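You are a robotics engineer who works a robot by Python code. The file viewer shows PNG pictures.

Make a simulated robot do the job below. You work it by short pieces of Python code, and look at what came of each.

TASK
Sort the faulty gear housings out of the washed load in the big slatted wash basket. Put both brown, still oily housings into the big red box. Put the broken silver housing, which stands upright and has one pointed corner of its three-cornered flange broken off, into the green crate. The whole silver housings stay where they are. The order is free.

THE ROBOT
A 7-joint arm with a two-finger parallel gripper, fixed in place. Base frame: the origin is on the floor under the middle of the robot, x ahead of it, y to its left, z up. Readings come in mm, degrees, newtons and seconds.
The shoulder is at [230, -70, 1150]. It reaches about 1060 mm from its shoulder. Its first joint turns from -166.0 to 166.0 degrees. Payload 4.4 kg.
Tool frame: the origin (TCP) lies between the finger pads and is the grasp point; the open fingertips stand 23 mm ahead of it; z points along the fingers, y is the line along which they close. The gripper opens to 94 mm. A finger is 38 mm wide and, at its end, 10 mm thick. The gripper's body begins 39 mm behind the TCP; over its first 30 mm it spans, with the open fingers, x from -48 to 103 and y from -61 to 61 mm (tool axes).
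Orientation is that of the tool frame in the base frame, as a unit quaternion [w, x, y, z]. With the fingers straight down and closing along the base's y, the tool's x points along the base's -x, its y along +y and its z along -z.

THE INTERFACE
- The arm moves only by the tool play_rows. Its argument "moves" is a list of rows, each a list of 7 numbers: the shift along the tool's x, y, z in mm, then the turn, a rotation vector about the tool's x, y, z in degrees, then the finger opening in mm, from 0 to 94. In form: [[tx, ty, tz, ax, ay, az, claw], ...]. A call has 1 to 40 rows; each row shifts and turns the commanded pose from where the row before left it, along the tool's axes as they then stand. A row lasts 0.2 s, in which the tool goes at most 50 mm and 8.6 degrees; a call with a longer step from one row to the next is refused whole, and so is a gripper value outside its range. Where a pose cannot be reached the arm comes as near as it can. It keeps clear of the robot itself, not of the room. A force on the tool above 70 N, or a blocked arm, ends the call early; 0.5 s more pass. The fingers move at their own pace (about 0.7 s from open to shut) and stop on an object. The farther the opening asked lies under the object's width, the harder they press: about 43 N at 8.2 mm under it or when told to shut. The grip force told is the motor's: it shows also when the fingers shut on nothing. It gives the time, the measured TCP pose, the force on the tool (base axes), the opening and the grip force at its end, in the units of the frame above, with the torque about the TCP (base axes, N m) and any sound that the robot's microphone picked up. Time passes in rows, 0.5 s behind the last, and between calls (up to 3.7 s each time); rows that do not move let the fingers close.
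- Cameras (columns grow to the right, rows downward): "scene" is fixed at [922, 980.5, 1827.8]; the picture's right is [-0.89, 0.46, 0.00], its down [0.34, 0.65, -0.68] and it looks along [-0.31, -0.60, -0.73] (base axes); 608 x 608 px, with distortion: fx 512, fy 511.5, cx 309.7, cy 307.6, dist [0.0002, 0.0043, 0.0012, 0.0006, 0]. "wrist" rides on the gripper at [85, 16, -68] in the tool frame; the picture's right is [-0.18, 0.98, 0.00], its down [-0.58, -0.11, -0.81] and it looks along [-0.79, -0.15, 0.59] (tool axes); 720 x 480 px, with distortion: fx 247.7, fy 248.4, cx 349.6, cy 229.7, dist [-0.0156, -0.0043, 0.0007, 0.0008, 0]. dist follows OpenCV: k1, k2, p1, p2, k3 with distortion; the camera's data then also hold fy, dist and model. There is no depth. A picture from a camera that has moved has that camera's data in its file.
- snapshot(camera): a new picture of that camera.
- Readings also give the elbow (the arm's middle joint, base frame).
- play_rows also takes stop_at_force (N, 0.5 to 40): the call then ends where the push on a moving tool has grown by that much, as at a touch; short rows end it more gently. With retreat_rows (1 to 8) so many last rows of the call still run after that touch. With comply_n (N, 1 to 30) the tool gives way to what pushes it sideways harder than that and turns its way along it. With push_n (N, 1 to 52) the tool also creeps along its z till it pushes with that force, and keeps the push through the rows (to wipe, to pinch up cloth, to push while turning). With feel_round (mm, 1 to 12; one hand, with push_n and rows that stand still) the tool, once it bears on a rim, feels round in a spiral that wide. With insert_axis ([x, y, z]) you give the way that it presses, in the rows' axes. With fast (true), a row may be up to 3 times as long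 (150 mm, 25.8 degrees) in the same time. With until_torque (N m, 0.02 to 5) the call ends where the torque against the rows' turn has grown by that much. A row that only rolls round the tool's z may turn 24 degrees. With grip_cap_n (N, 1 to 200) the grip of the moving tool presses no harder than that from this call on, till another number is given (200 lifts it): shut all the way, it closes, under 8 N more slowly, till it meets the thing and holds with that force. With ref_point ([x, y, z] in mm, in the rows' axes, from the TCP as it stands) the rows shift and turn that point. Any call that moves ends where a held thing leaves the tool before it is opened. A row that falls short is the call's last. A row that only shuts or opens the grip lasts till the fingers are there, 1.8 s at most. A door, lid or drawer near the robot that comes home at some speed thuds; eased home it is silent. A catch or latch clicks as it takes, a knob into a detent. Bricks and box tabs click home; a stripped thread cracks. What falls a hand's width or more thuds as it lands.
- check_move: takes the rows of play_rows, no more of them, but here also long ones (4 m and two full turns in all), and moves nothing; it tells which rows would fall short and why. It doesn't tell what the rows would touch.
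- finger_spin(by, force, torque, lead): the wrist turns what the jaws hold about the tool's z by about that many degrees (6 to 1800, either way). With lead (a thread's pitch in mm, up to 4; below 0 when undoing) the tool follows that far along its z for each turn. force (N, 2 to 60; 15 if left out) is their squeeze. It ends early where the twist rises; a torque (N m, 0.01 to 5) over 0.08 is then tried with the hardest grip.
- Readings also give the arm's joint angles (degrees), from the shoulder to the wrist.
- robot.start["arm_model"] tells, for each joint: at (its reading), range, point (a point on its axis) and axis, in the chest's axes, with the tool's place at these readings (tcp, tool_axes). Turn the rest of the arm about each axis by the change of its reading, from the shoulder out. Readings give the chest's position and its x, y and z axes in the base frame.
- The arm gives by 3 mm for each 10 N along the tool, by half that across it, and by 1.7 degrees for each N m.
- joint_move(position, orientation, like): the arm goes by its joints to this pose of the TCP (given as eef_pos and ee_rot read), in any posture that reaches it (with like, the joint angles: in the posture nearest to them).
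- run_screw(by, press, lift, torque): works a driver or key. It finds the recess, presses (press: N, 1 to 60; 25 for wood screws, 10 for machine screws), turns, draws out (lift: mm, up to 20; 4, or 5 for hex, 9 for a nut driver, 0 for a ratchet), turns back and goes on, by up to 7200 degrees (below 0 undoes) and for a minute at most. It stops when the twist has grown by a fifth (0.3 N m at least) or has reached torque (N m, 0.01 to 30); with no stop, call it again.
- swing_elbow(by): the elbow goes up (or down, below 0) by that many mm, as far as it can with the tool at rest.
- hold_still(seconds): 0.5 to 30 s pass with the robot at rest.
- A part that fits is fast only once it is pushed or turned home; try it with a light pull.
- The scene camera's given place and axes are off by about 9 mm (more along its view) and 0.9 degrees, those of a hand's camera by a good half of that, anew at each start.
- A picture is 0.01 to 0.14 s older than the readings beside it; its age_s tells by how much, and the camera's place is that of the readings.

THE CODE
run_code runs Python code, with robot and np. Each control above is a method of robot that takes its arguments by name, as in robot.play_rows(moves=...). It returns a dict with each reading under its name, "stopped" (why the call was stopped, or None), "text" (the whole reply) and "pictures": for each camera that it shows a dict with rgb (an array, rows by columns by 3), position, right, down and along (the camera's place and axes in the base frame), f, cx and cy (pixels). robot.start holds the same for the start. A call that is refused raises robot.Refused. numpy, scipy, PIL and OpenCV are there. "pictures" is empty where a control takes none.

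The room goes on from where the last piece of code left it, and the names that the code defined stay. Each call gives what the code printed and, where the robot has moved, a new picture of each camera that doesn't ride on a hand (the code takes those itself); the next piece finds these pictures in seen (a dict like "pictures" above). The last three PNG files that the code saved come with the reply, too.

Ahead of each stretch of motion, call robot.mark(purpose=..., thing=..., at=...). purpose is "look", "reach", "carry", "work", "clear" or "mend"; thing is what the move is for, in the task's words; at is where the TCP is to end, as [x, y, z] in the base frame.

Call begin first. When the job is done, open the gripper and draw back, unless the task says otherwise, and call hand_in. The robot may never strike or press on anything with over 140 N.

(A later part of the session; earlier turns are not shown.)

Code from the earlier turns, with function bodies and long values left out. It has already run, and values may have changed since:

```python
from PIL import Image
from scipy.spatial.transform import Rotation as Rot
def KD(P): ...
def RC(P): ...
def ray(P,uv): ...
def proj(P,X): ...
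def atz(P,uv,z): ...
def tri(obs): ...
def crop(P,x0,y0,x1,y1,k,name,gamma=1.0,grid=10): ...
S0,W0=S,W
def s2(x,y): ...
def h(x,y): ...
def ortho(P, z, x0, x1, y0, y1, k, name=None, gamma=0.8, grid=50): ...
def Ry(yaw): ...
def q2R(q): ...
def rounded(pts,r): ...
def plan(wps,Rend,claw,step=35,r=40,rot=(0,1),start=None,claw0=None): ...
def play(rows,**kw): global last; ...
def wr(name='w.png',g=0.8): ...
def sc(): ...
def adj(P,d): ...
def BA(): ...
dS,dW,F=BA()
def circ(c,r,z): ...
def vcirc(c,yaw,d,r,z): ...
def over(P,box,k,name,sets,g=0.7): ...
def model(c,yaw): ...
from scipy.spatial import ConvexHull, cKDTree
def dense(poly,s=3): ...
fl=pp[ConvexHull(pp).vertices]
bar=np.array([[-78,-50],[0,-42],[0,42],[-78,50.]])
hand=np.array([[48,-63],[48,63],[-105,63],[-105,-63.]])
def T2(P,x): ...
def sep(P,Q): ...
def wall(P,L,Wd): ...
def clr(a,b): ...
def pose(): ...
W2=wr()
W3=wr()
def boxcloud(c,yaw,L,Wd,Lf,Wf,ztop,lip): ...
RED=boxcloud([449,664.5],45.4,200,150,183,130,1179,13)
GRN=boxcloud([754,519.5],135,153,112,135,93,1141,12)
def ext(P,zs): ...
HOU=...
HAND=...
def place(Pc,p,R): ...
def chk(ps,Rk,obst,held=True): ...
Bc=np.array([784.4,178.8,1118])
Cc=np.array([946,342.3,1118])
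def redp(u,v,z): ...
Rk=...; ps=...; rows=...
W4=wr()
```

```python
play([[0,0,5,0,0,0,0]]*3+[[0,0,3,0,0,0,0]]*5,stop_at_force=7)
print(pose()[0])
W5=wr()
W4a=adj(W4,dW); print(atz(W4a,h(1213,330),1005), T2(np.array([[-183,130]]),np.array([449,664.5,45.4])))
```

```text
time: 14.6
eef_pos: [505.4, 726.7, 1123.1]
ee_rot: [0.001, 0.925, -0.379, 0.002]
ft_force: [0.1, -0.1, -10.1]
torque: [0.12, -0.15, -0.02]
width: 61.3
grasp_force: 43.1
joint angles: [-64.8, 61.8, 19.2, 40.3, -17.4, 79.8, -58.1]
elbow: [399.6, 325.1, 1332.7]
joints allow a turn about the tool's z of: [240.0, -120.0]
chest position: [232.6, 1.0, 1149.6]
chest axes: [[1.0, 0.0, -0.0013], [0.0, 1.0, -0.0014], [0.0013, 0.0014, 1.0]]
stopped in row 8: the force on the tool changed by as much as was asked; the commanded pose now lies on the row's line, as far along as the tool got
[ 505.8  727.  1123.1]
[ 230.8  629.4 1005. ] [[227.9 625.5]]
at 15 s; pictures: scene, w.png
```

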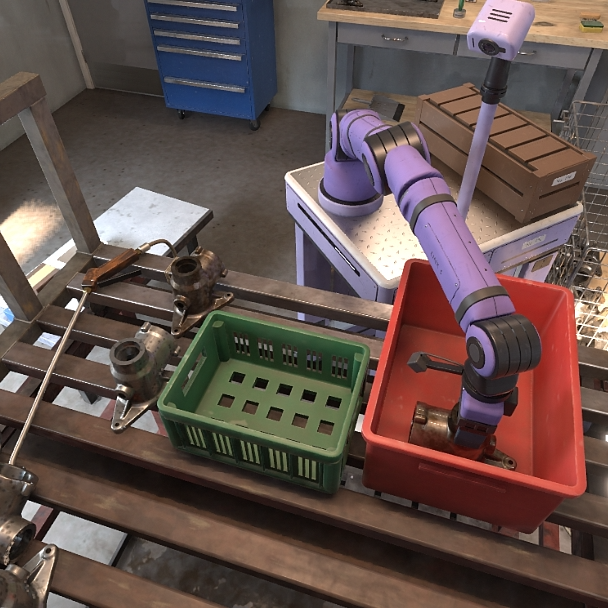

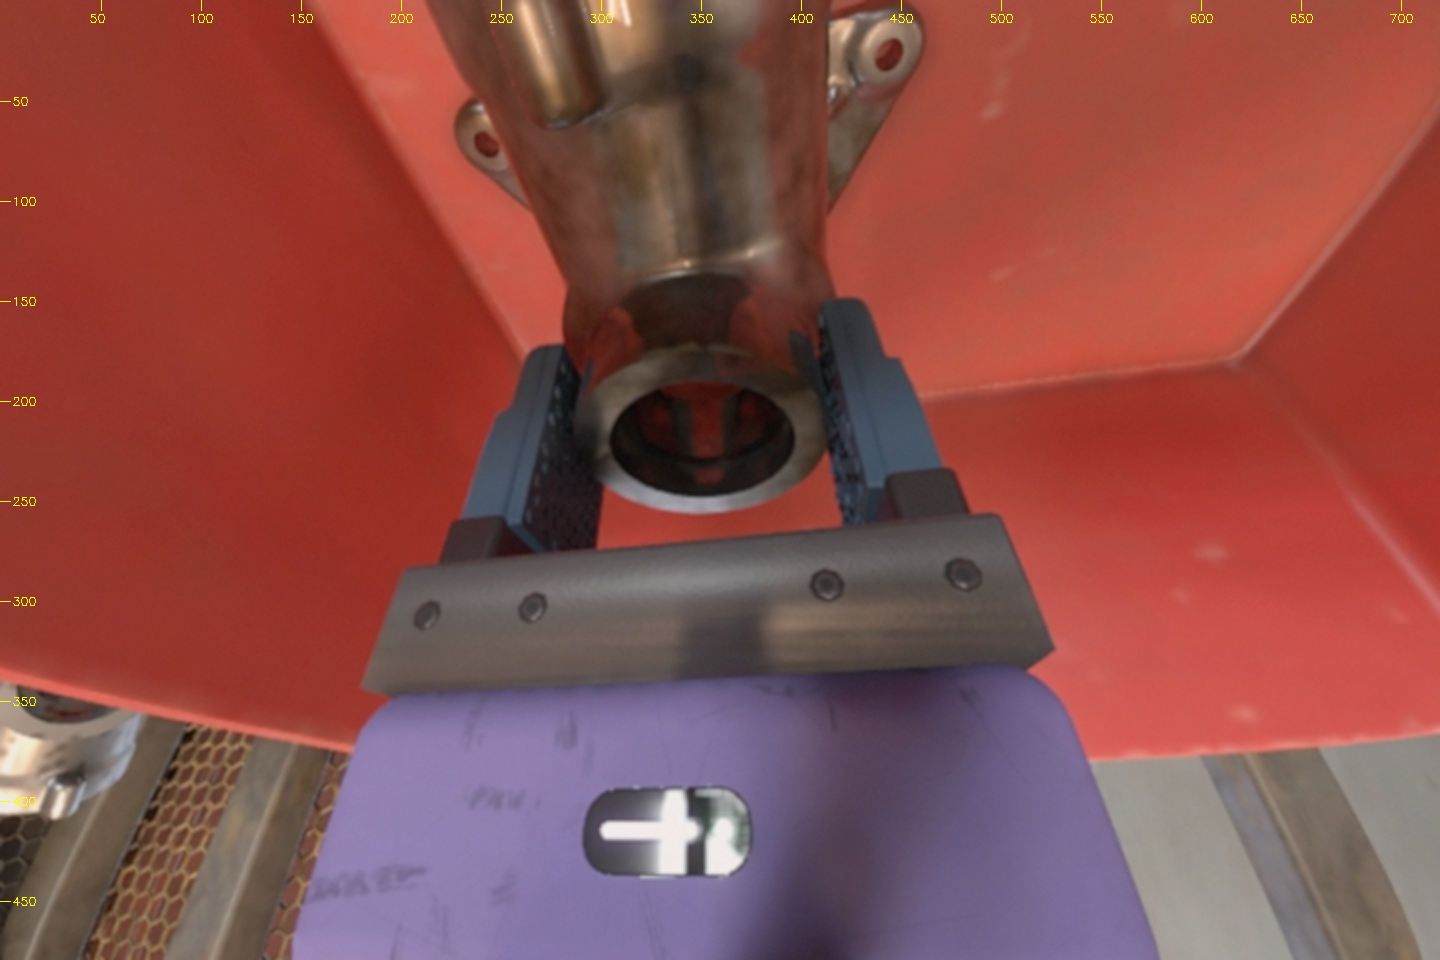

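```python
Ap=np.array([505.8,727,1122])
robot.mark(purpose='clear',thing='near brown oily housing in the big red box',at=[506,727,1123])
play([[0,0,2.5,0,0,0,0],[0,0,0,0,0,0,86]])
rows,ps,Rk=plan([redp(84,3,1172),redp(30,-35,1242),[770,205,1242],[784,179,1168]],Ry(45),86,step=48,r=[25,45,70],rot=(0.18,0.9))
chk(ps,Rk,dict(red=RED,grn=GRN,A=place(HOU,Ap,Ry(135.4)),B=place(HOU,Bc,Ry(45))),held=False)
print(robot.check_move(moves=rows)['text'])
```

```text
time: 15.2
eef_pos: [505.6, 726.4, 1121.0]
ee_rot: [0.001, 0.925, -0.379, 0.002]
ft_force: [0.3, 0.5, -0.4]
torque: [0.02, 0.0, -0.03]
width: 85.6
grasp_force: 0.1
joint angles: [-64.8, 61.9, 19.3, 40.4, -17.4, 79.6, -58.1]
elbow: [400.9, 323.7, 1336.6]
joints allow a turn about the tool's z of: [240.0, -120.0]
chest position: [232.4, 0.7, 1149.6]
chest axes: [[1.0, 0.0, -0.0011], [0.0, 1.0, -0.0011], [0.0011, 0.0011, 1.0]]
[ 506.   726.9 1130.8] {'red': 35, 'grn': 68, 'A': 2, 'B': 460} reach 858
[ 505.9  726.6 1148.6] {'red': 35, 'grn': 73, 'A': 7, 'B': 461} reach 861
[ 504.9  720.7 1173.8] {'red': 38, 'grn': 83, 'A': 14, 'B': 463} reach 861
[ 501.4  699.9 1200.6] {'red': 51, 'grn': 99, 'A': 37, 'B': 455} reach 847
[ 500.1  669.  1228.4] {'red': 71, 'grn': 116, 'A': 65, 'B': 441} reach 827
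[ 513.7  630.7 1241.6] {'red': 57, 'grn': 104, 'A': 88, 'B': 416} reach 802
[ 535.8  593.5 1242. ] {'red': 40, 'grn': 81, 'A': 107, 'B': 382} reach 779
[ 558.2  556.4 1242. ] {'red': 40, 'grn': 78, 'A': 120, 'B': 342} reach 757
[ 580.6  519.3 1242. ] {'red': 40, 'grn': 78, 'A': 143, 'B': 299} reach 737
[ 602.9  482.2 1242. ] {'red': 42, 'grn': 78, 'A': 166, 'B': 260} reach 719
[ 625.3  445.1 1242. ] {'red': 63, 'grn': 78, 'A': 192, 'B': 226} reach 703
[ 647.7  408.  1242. ] {'red': 96, 'grn': 78, 'A': 220, 'B': 199} reach 689
[ 670.   370.9 1242. ] {'red': 132, 'grn': 78, 'A': 252, 'B': 172} reach 678
[ 692.4  333.8 1242. ] {'red': 170, 'grn': 79, 'A': 285, 'B': 137} reach 670
[ 714.8  296.6 1242. ] {'red': 210, 'grn': 82, 'A': 322, 'B': 111} reach 665
[ 737.1  259.5 1241.8] {'red': 252, 'grn': 95, 'A': 360, 'B': 101} reach 662
[ 757.8  224.9 1232.7] {'red': 293, 'grn': 103, 'A': 398, 'B': 92} reach 658
[ 771.5  201.4 1212.9] {'red': 328, 'grn': 98, 'A': 429, 'B': 72} reach 651
[ 778.8  188.5 1192.2] {'red': 349, 'grn': 97, 'A': 448, 'B': 51} reach 645
[ 782.4  182.  1176.5] {'red': 361, 'grn': 98, 'A': 458, 'B': 36} reach 640
[ 784.  179. 1168.] {'red': 365, 'grn': 100, 'A': 462, 'B': 28} reach 638
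every row is in reach
at 15 s; pictures: scene
```

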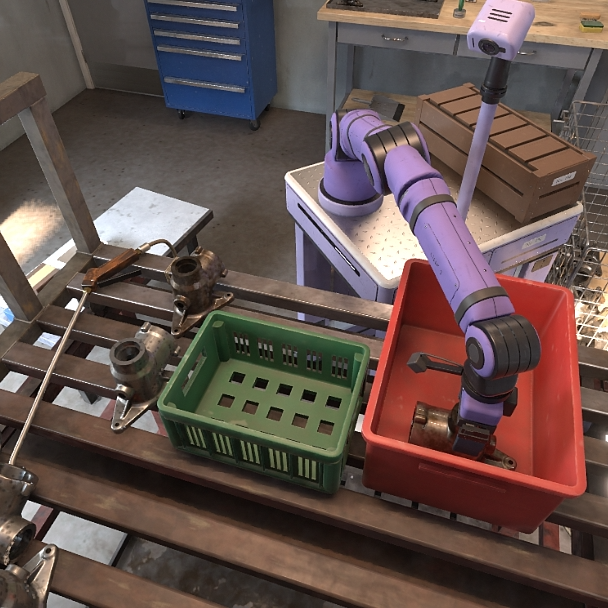

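```python
robot.mark(purpose='reach',thing='second brown oily housing',at=[784,179,1168])
play(rows)
print(pose()[0])
W6=wr(); W6a=adj(W6,dW)
ortho(W6a,1118,725,845,120,240,5,'s.png',grid=20)
crop(W6,270,170,450,290,7,'s2.png',0.7)
```

```text
time: 20.3
eef_pos: [781.7, 179.0, 1165.9]
ee_rot: [0.001, -0.382, 0.924, 0.001]
ft_force: [0.1, 0.7, 0.0]
torque: [0.0, -0.03, -0.01]
width: 85.6
grasp_force: 0.0
joint angles: [-26.2, 26.0, -2.5, 99.5, 1.5, 54.4, -21.9]
elbow: [447.1, 34.2, 1551.1]
joints allow a turn about the tool's z of: [240.0, -200.0]
chest position: [231.5, 0.6, 1149.5]
chest axes: [[1.0, 0.0, -0.0014], [0.0, 1.0, -0.0002], [0.0014, 0.0002, 1.0]]
[ 782.2  178.3 1167. ]
at 20 s; pictures: scene, w.png, s.png, s2.png
```

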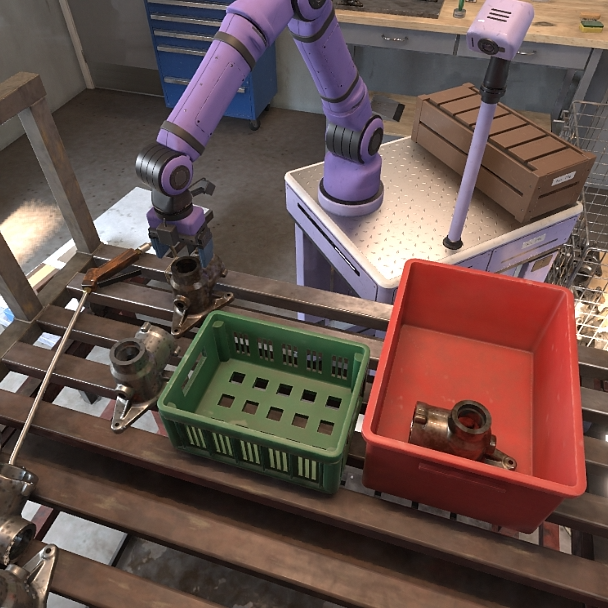

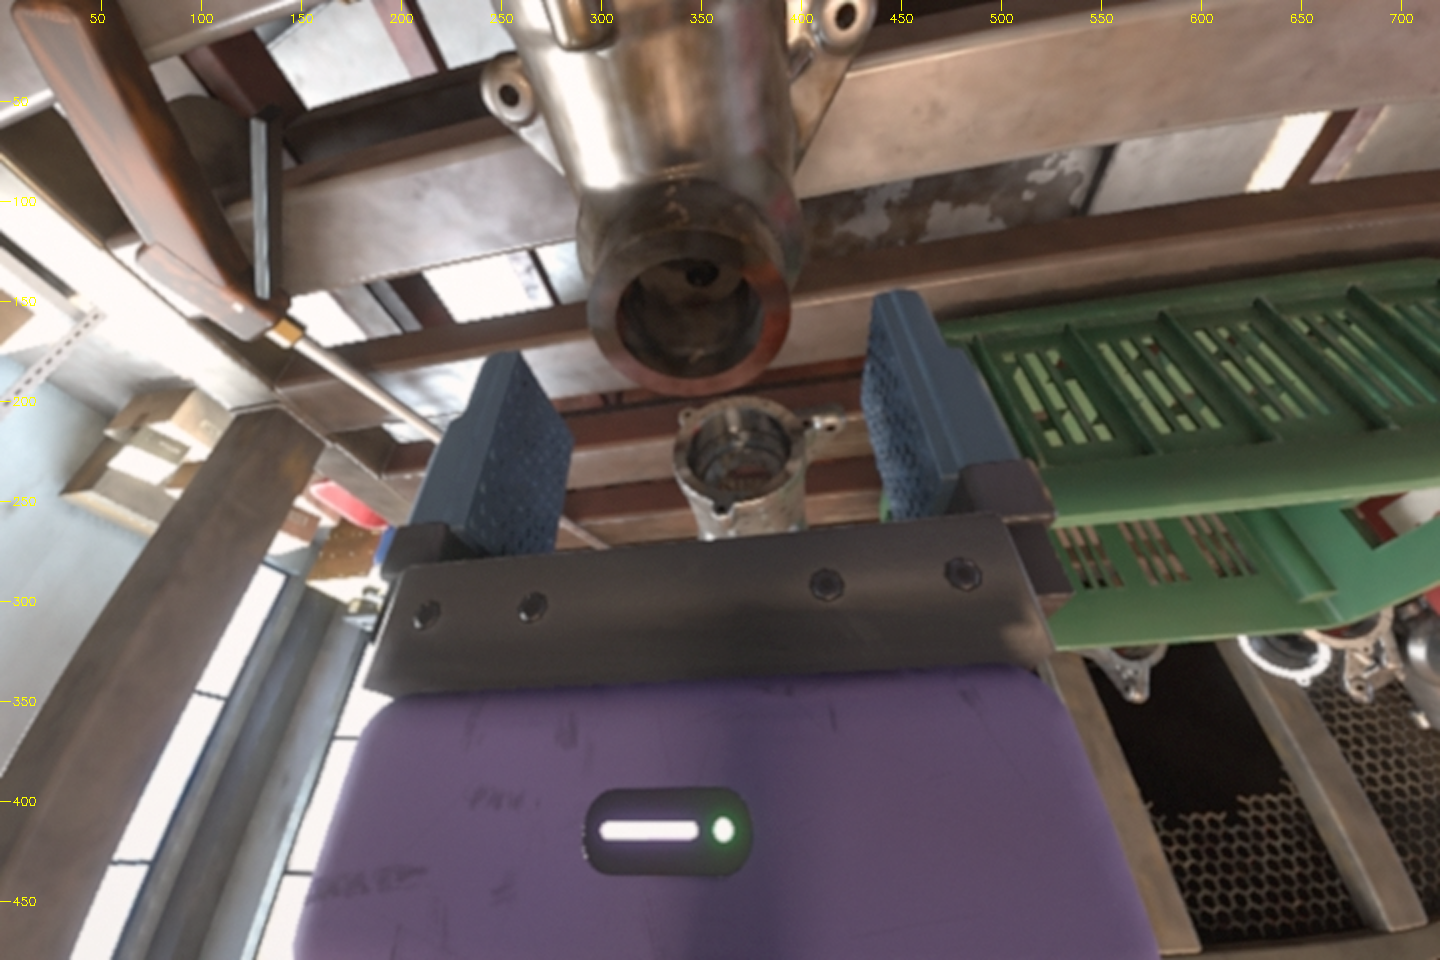

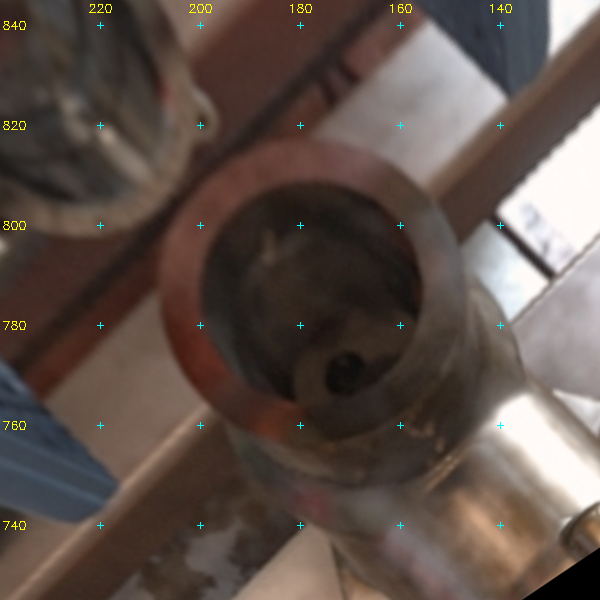

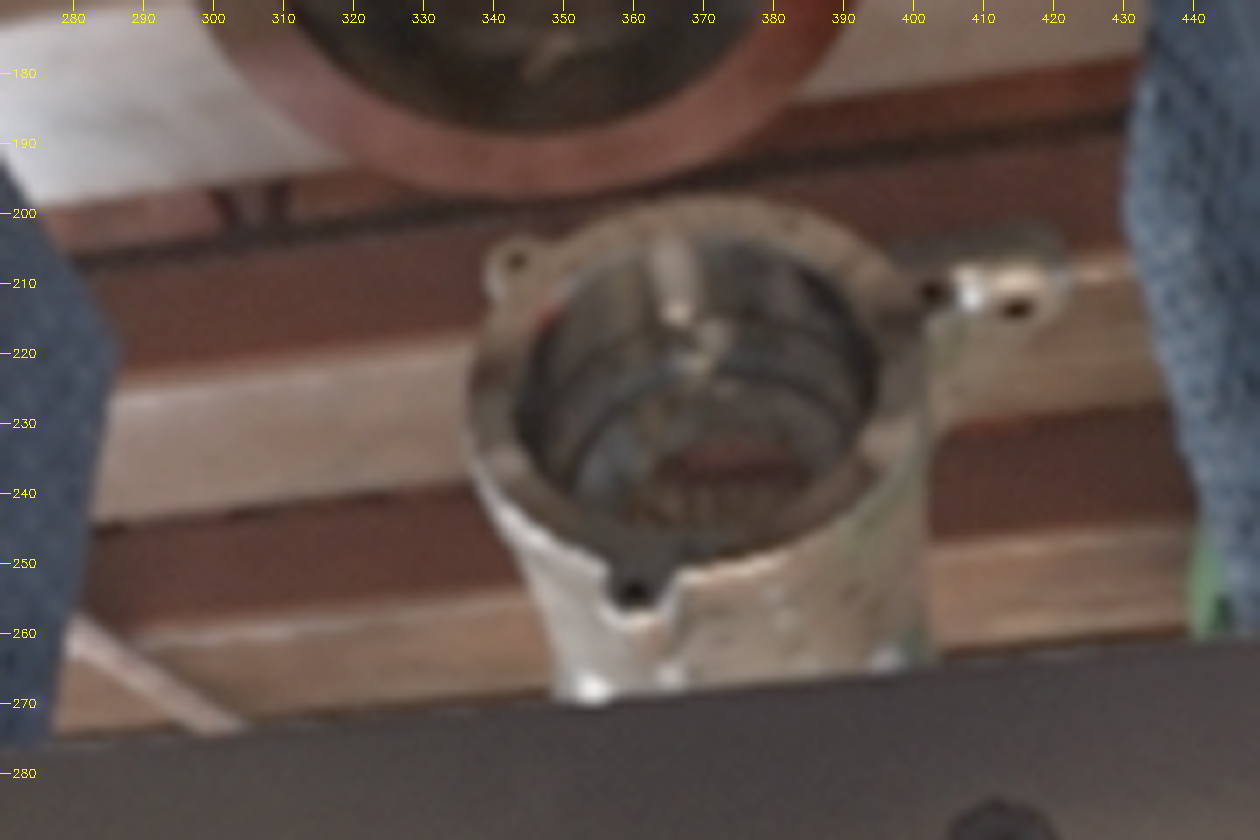

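```python
print('where C rear holes would be',proj(W6a,place(np.array([[-38,64,-105],[-38,-64,-105]]),Cc,Ry(45))))
rows,ps,_=plan([[785.5,178,1119]],Ry(45),86,step=20,start=(np.array([783.3,178.8,1167.5]),pose()[1]))
robot.mark(purpose='reach',thing='second brown oily housing',at=[785.5,178,1119])
play(rows+[[0,0,0,0,0,0,86],[0,0,0,0,0,0,0]])
print(pose()[0])
W7=wr()
S2=adj(sc(),dS); Ap=atz(S2,(470,415),1122); print('A now',Ap, T2((Ap[:2]-[449,664.5])[None],np.array([0,0,-45.4])))
Ap=np.array([505.8,727,1122])
rows,ps,Rk=plan([[780,173,1290],[600,420,1330],redp(-86,0,1330),redp(-86,0,1142)],Ry(135.4),0,step=42,r=[70,60,40],rot=(0.18,0.76))
chk(ps,Rk,dict(red=RED,grn=GRN,A=place(HOU,Ap,Ry(135.4)),C=place(HOU,Cc,Ry(45))))
print(len(rows),robot.check_move(moves=rows)['text'])
```

```text
where C rear holes would be [[417.5 214.2]
 [330.5 224.9]]
time: 22.6
eef_pos: [785.1, 179.3, 1117.8]
ee_rot: [-0.004, -0.382, 0.924, -0.002]
ft_force: [-2.3, -1.6, 1.2]
mean force: [-0.22, -0.29, 0.63]
torque: [-0.48, -0.18, -0.14]
width: 61.7
grasp_force: 42.9
joint angles: [-26.0, 29.7, -2.4, 101.2, 1.3, 49.5, -21.8]
elbow: [471.6, 46.8, 1534.3]
joints allow a turn about the tool's z of: [240.0, -200.0]
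chest position: [231.4, 0.6, 1149.5]
chest axes: [[1.0, 0.0, -0.0013], [0.0, 1.0, -0.0001], [0.0013, 0.0001, 1.0]]
[ 785.4  178.1 1117.8]
A now [ 501.2  723.6 1122. ] [[78.8  4.3]]
[ 785.1  177.9 1126.2] {'red': 367, 'grn': 78, 'A': 457, 'C': 53} reach 627
[ 784.7  177.4 1140.7] {'red': 367, 'grn': 81, 'A': 459, 'C': 53} reach 630
[ 784.   176.8 1161.3] {'red': 367, 'grn': 89, 'A': 461, 'C': 54} reach 635
[ 783.2  176.  1188.2] {'red': 363, 'grn': 103, 'A': 466, 'C': 55} reach 643
[ 782.1  175.1 1221.3] {'red': 357, 'grn': 98, 'A': 467, 'C': 56} reach 653
[ 776.5  180.  1259.5] {'red': 347, 'grn': 91, 'A': 462, 'C': 58} reach 666
[ 759.   202.2 1289.1] {'red': 321, 'grn': 68, 'A': 443, 'C': 74} reach 674
[ 735.2  234.5 1300. ] {'red': 287, 'grn': 43, 'A': 409, 'C': 89} reach 674
[ 710.8  268.  1305.4] {'red': 253, 'grn': 42, 'A': 364, 'C': 107} reach 675
[ 686.4  301.5 1310.8] {'red': 220, 'grn': 48, 'A': 316, 'C': 134} reach 679
[ 662.   334.9 1316.2] {'red': 176, 'grn': 53, 'A': 270, 'C': 155} reach 684
[ 637.6  368.4 1321.6] {'red': 127, 'grn': 59, 'A': 227, 'C': 167} reach 693
[ 612.1  401.2 1326.3] {'red': 81, 'grn': 64, 'A': 187, 'C': 184} reach 702
[ 583.9  431.9 1329.1] {'red': 42, 'grn': 68, 'A': 155, 'C': 211} reach 710
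[ 553.4  460.4 1330. ] {'red': 32, 'grn': 71, 'A': 132, 'C': 245} reach 716
[ 521.8  487.8 1330. ] {'red': 33, 'grn': 73, 'A': 124, 'C': 283} reach 724
[ 490.2  515.2 1330. ] {'red': 33, 'grn': 72, 'A': 125, 'C': 320} reach 733
[ 458.7  542.5 1330. ] {'red': 33, 'grn': 72, 'A': 122, 'C': 357} reach 745
[ 427.1  569.9 1330. ] {'red': 33, 'grn': 79, 'A': 114, 'C': 398} reach 759
[ 397.1  596.  1321.1] {'red': 35, 'grn': 104, 'A': 107, 'C': 438} reach 770
[ 388.6  603.3 1282.3] {'red': 25, 'grn': 103, 'A': 75, 'C': 463} reach 758
[ 388.6  603.3 1243.4] {'red': 24, 'grn': 94, 'A': 51, 'C': 460} reach 743
[ 388.6  603.3 1210.7] {'red': 23, 'grn': 94, 'A': 48, 'C': 452} reach 731
[ 388.6  603.3 1184.3] {'red': 23, 'grn': 94, 'A': 48, 'C': 446} reach 723
[ 388.6  603.3 1164. ] {'red': 22, 'grn': 89, 'A': 35, 'C': 441} reach 718
[ 388.6  603.3 1149.9] {'red': 22, 'grn': 80, 'A': 24, 'C': 438} reach 714
[ 388.6  603.3 1142. ] {'red': 22, 'grn': 76, 'A': 20, 'C': 437} reach 712
27 every row is in reach
at 23 s; pictures: scene, w.png
```

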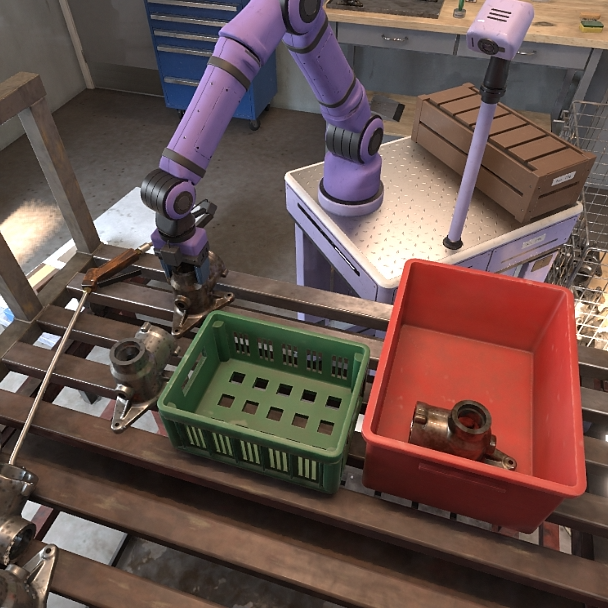

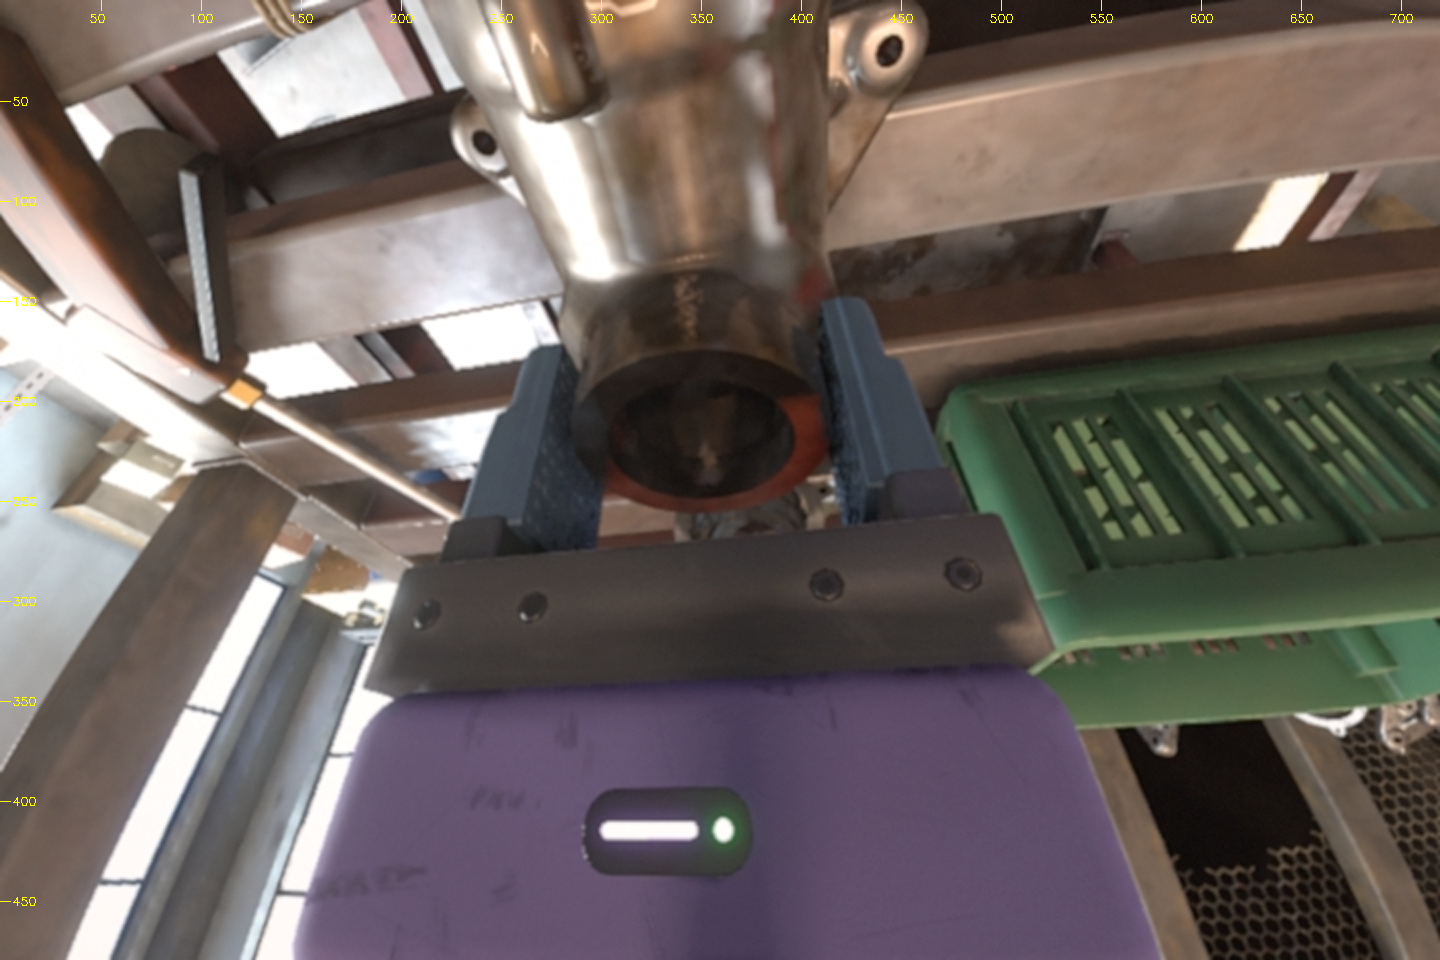

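```python
rows,ps,Rk=plan([[780,173,1290],[600,420,1330],redp(-88,2,1332),redp(-88,2,1142)],Ry(135.4),0,step=40,r=[70,60,55],rot=(0.18,0.76))
robot.mark(purpose='carry',thing='second brown oily housing to the big red box',at=[float(x) for x in redp(-88,2,1122)])
play(rows)
print(pose()[0], redp(-88,2,1142))
W8=wr()
S3=sc(); crop(S3,350,240,600,540,4,'s.png',0.7,20)
```

```text
time: 24.6
eef_pos: [755.0, 207.3, 1290.0]
ee_rot: [-0.001, -0.42, 0.908, -0.001]
ft_force: [-0.2, -0.1, 0.6]
torque: [0.01, 0.03, 0.03]
width: 0.0
grasp_force: 30.2
joint angles: [-28.0, 18.9, -0.1, 92.2, -0.2, 69.0, -21.6]
elbow: [397.8, 17.5, 1578.5]
joints allow a turn about the tool's z of: [250.0, -160.0]
chest position: [231.4, 0.5, 1149.5]
chest axes: [[1.0, -0.0002, -0.0013], [0.0002, 1.0, -0.0001], [0.0013, 0.0001, 1.0]]
stopped in row 8: the held thing left the tool; the commanded pose is now the measured one
[ 755.5  206.9 1290.6] [ 385.8  603.2 1142. ]
at 25 s; pictures: scene, w.png, s.png
```

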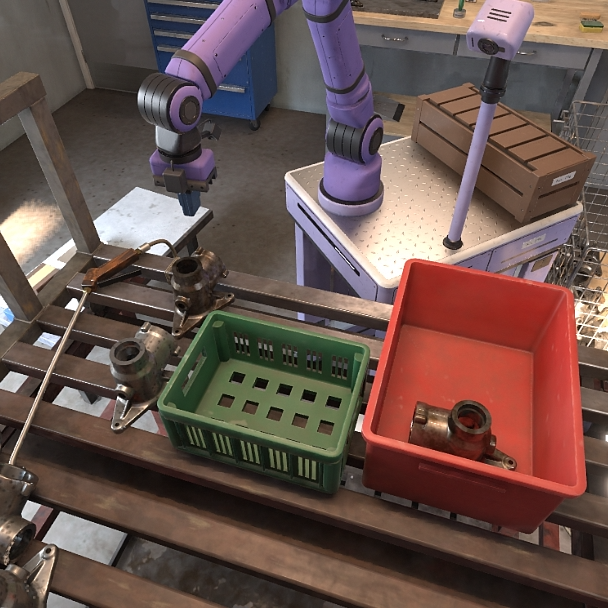

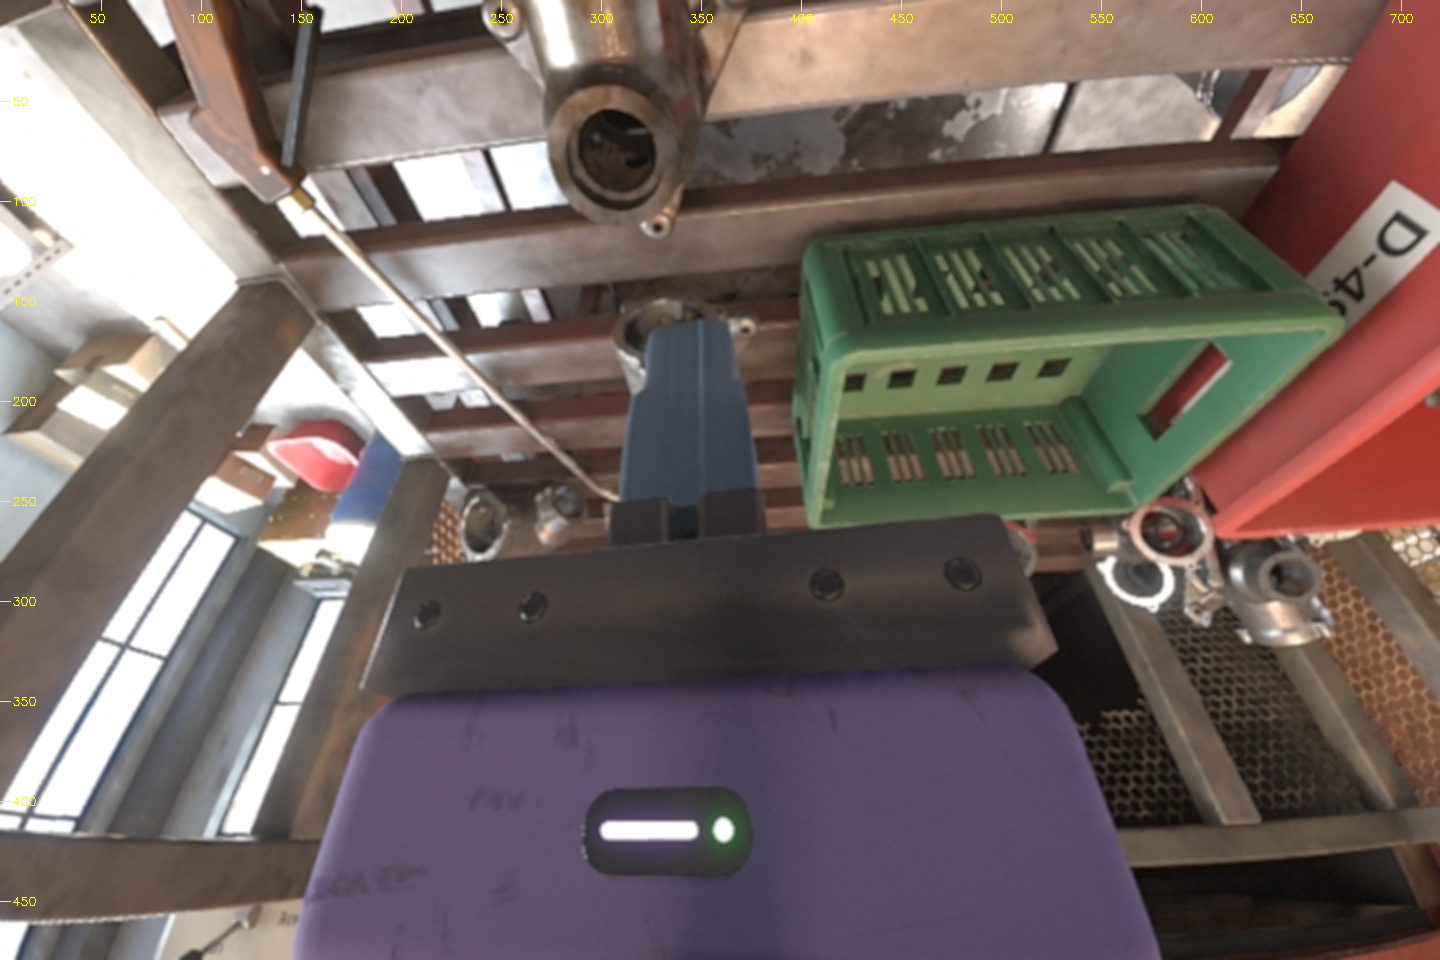

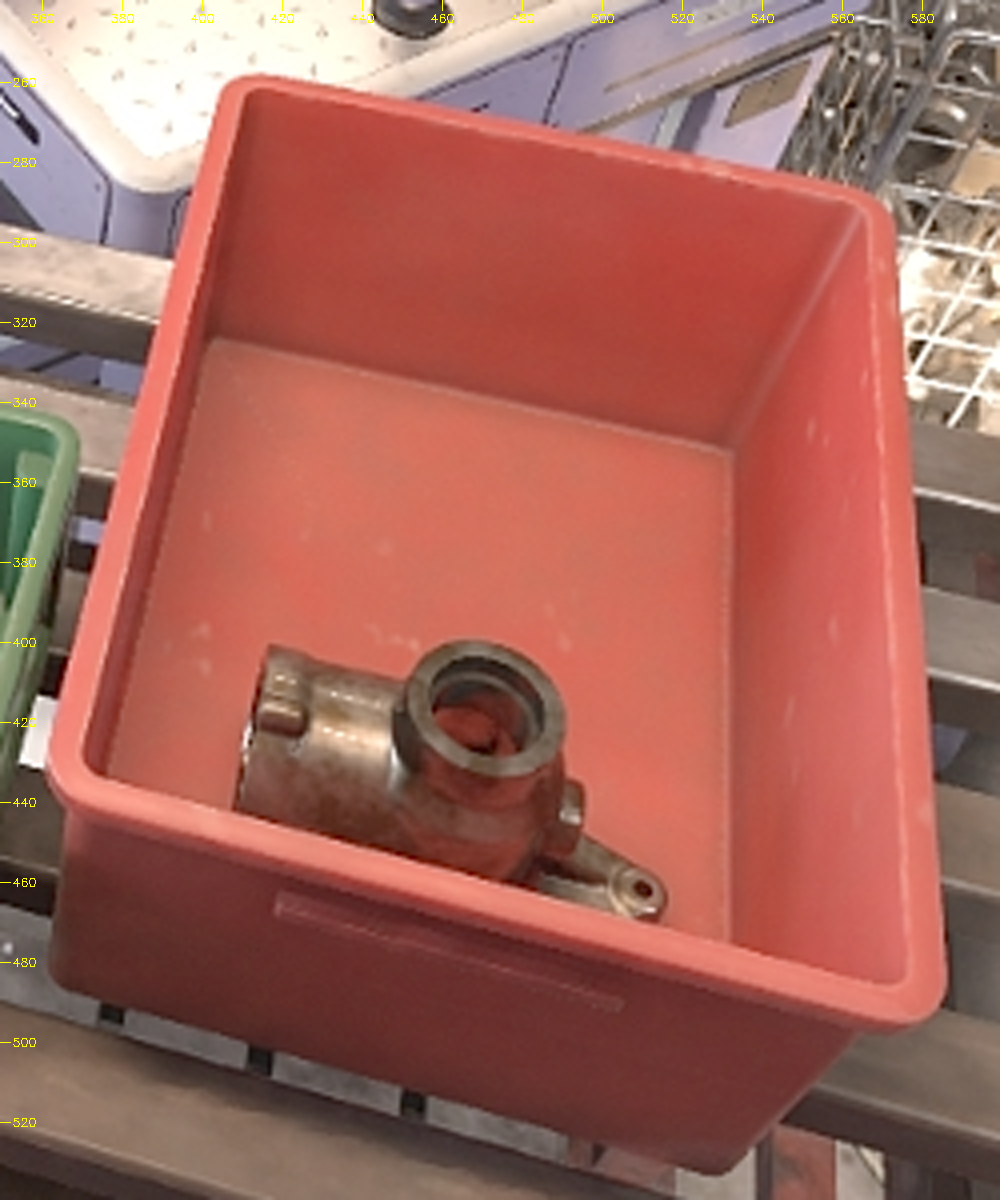

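```python
a=crop(S0,150,230,250,345,6,'s.png',0.7); b=crop(S2,150,230,250,345,6,'s.png',0.7); c=crop(S3,150,230,250,345,6,'s.png',0.7)
Image.fromarray(np.hstack([a,b,c])).save('s.png')
a=crop(W2,250,100,450,280,4,'w.png',0.55); b=crop(W7,250,100,450,280,4,'w.png',0.55); c=crop(W3,250,100,450,280,4,'w.png',0.55); d=crop(W4,250,100,450,280,4,'w.png',0.55)
Image.fromarray(np.vstack([np.hstack([a,b]),np.hstack([c,d])])).save('w.png')
a=crop(W8,230,0,400,190,5,'s2.png',0.7); b=crop(W3,40,50,240,240,5,'s2.png',0.6)
Image.fromarray(np.hstack([a,b])).save('s2.png')
```

```text
at 25 s; pictures: s.png, w.png, s2.png
```

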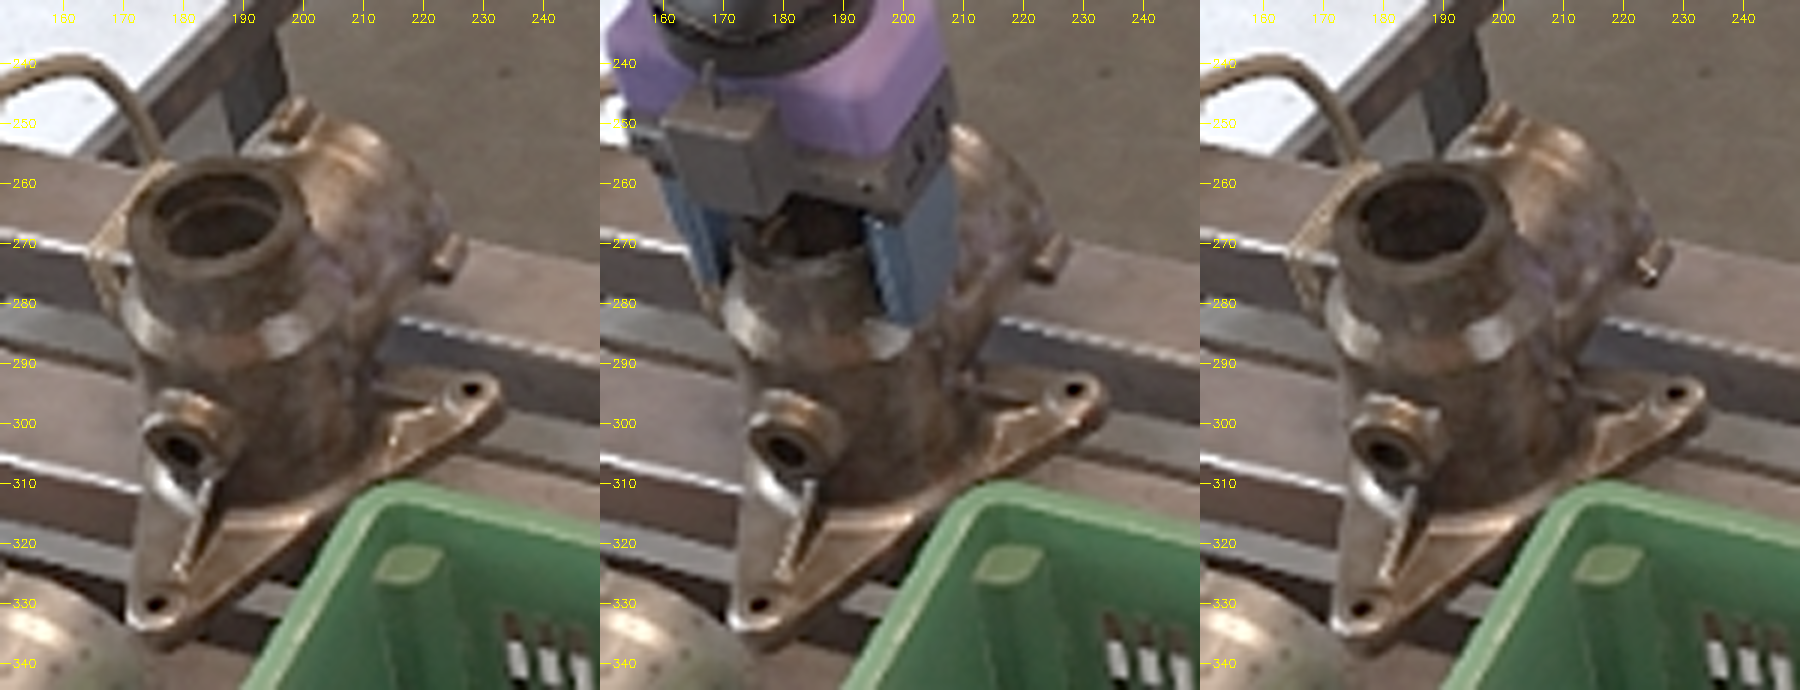

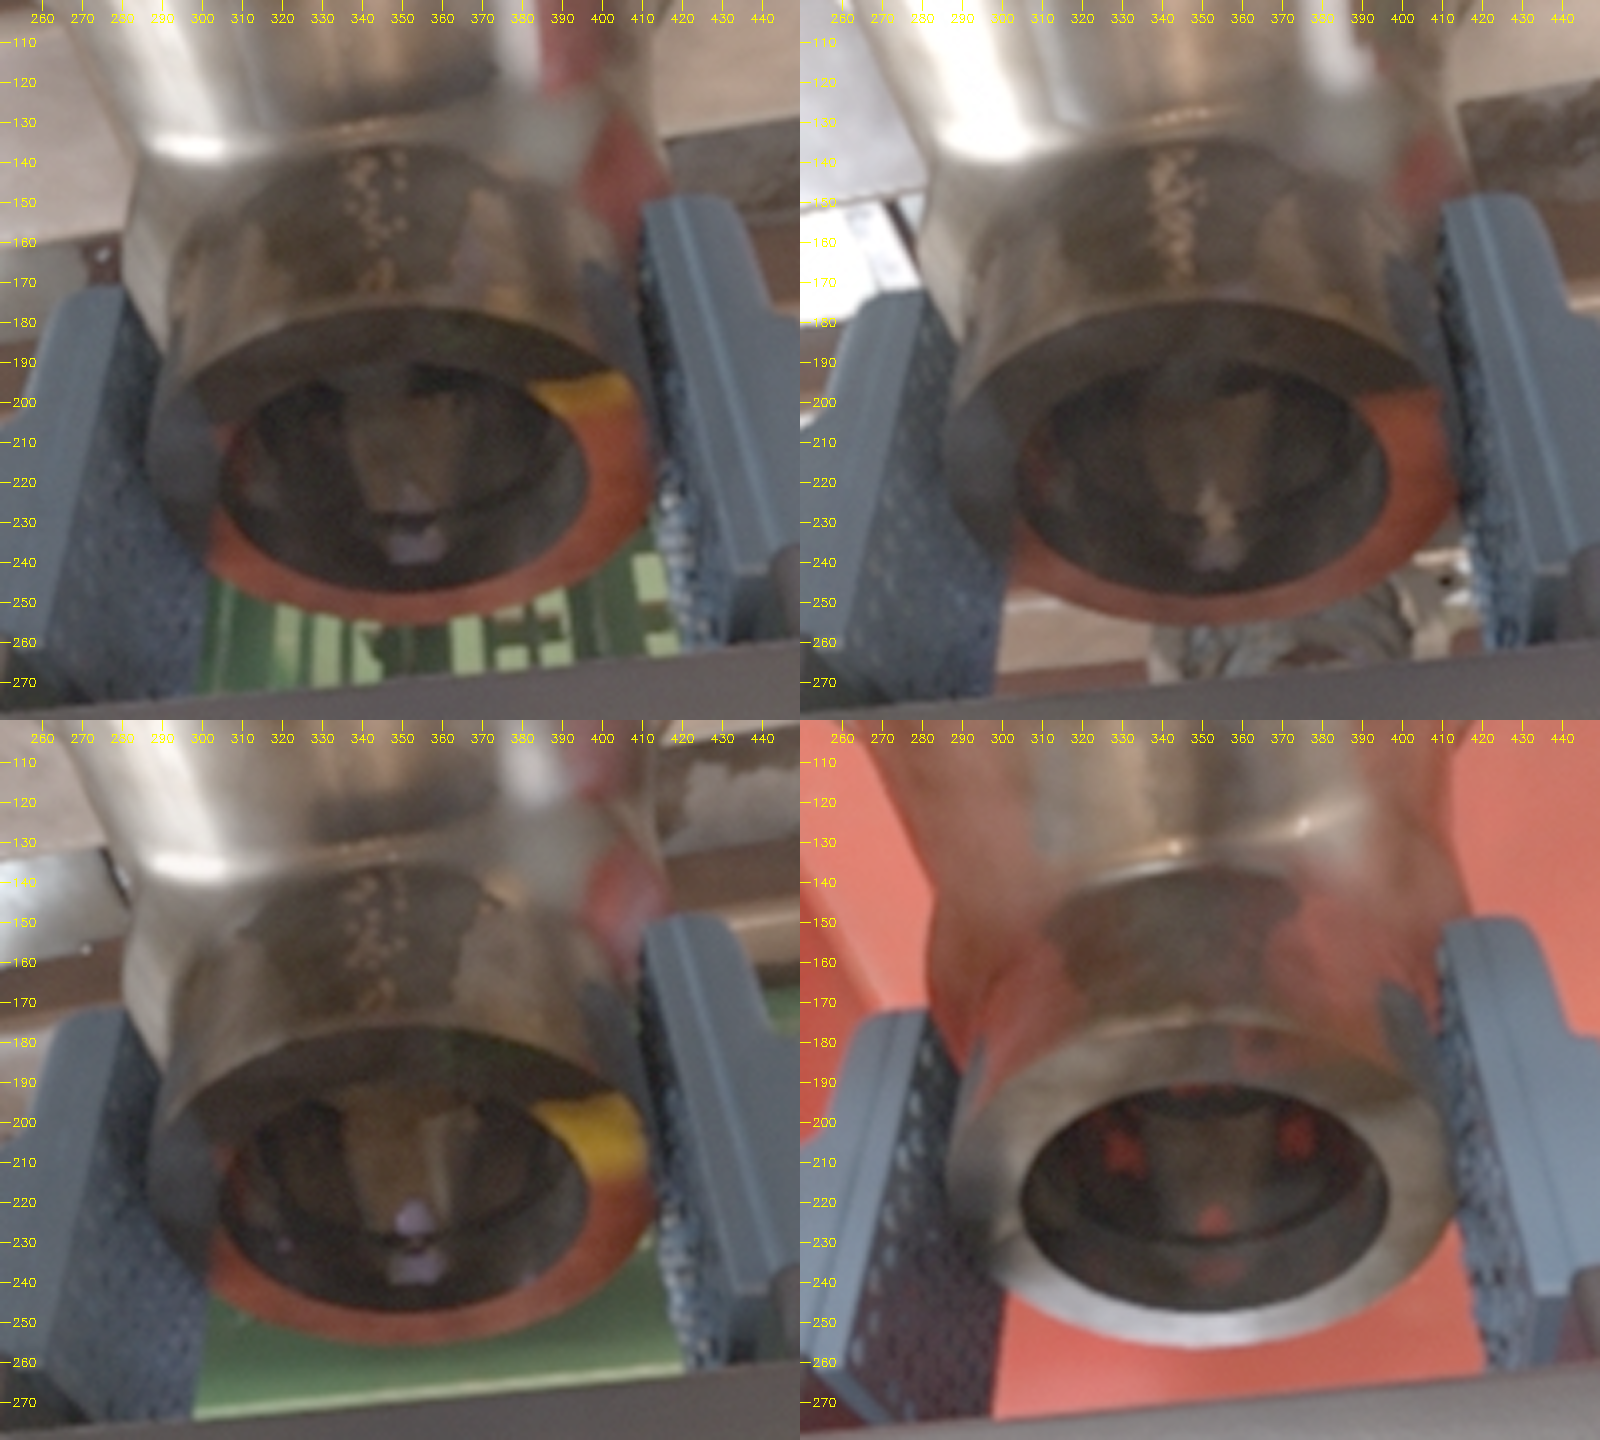

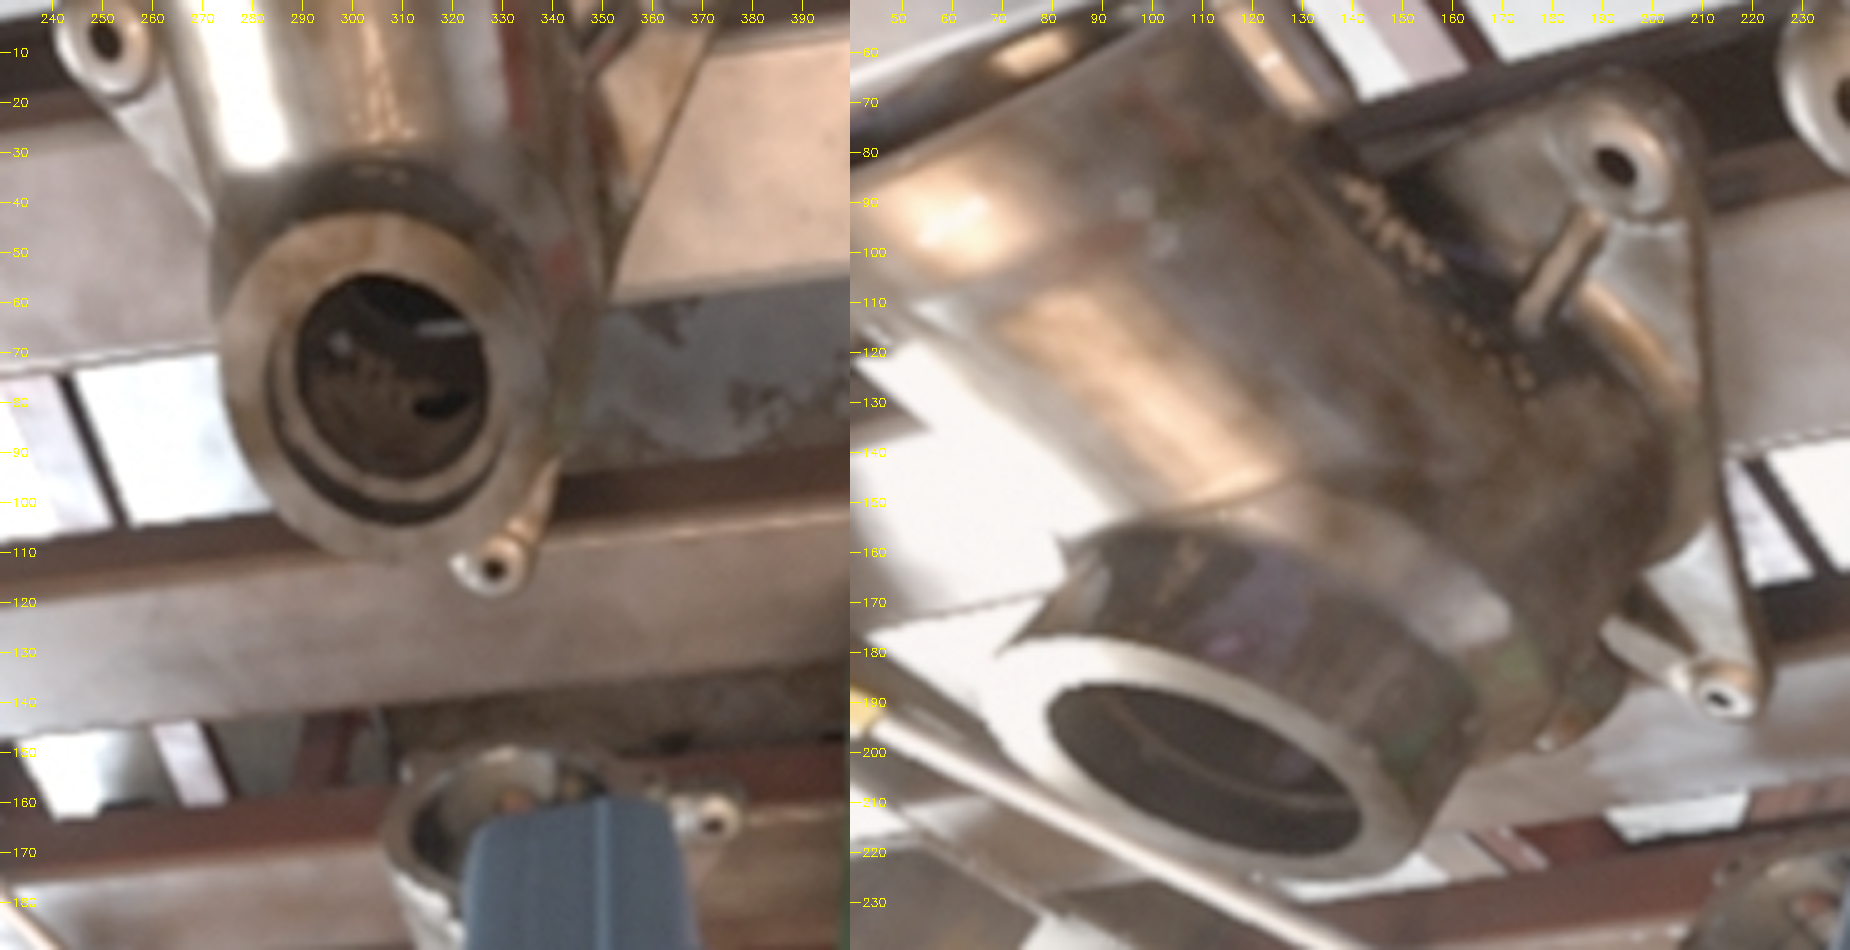

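```python
W8a=adj(W8,dW); W3a=adj(W3,dW); W7a=adj(W7,dW); S3a=adj(S3,dS)
print('B top now',tri([(S3a,(186.3,266)),(W8a,(306.8,79.3))]), atz(W8a,(306.8,79.3),1118), atz(S3a,(186.3,266),1118))
print('B F now',tri([(S3a,(176.5,330.8)),(W8a,(328.4,113.2))]))
print('B L now',atz(W8a,(250.4,7.6),1013))
print('B top before',tri([(W3a,(111,203.5)),(W6a,(344.5,158.5))]),tri([(W3a,(111,203.5)),(W7a,(350,221)),(W6a,(344.5,158.5))]))
Bo=np.array([786,178,1118.])
def model(c,yaw): return [circ(c,30.3,c[2]),circ(c,30.3,c[2]-26),circ(c,38,c[2]-34),vcirc(c,yaw,75,40,c[2]-62),vcirc(c,yaw,50,37,c[2]-62)]
over(W3a,(0,30,240,240),5,'s.png',model(Bo,45),0.6)
over(W6a,(230,0,450,280),4,'w.png',model(Bo,45)+model(Cc,45),0.6)
over(W7a,(200,0,480,280),4,'s2.png',model(Bo,45),0.6)
```

```text
B top now (array([ 784.3,  181. , 1118.1]), [0.6, 0.6]) [ 784.9  180.8 1118. ] [ 783.8  181.3 1118. ]
B F now (array([ 846.2,  244. , 1013.8]), [1.2, 1.2])
B L now [ 803.5  108.2 1013. ]
B top before (array([ 784.9,  176.7, 1117.1]), [0.0, 0.0]) (array([ 784.5,  176.9, 1117.7]), [0.3, 0.5, 0.4])
at 25 s; pictures: s.png, w.png, s2.png
```

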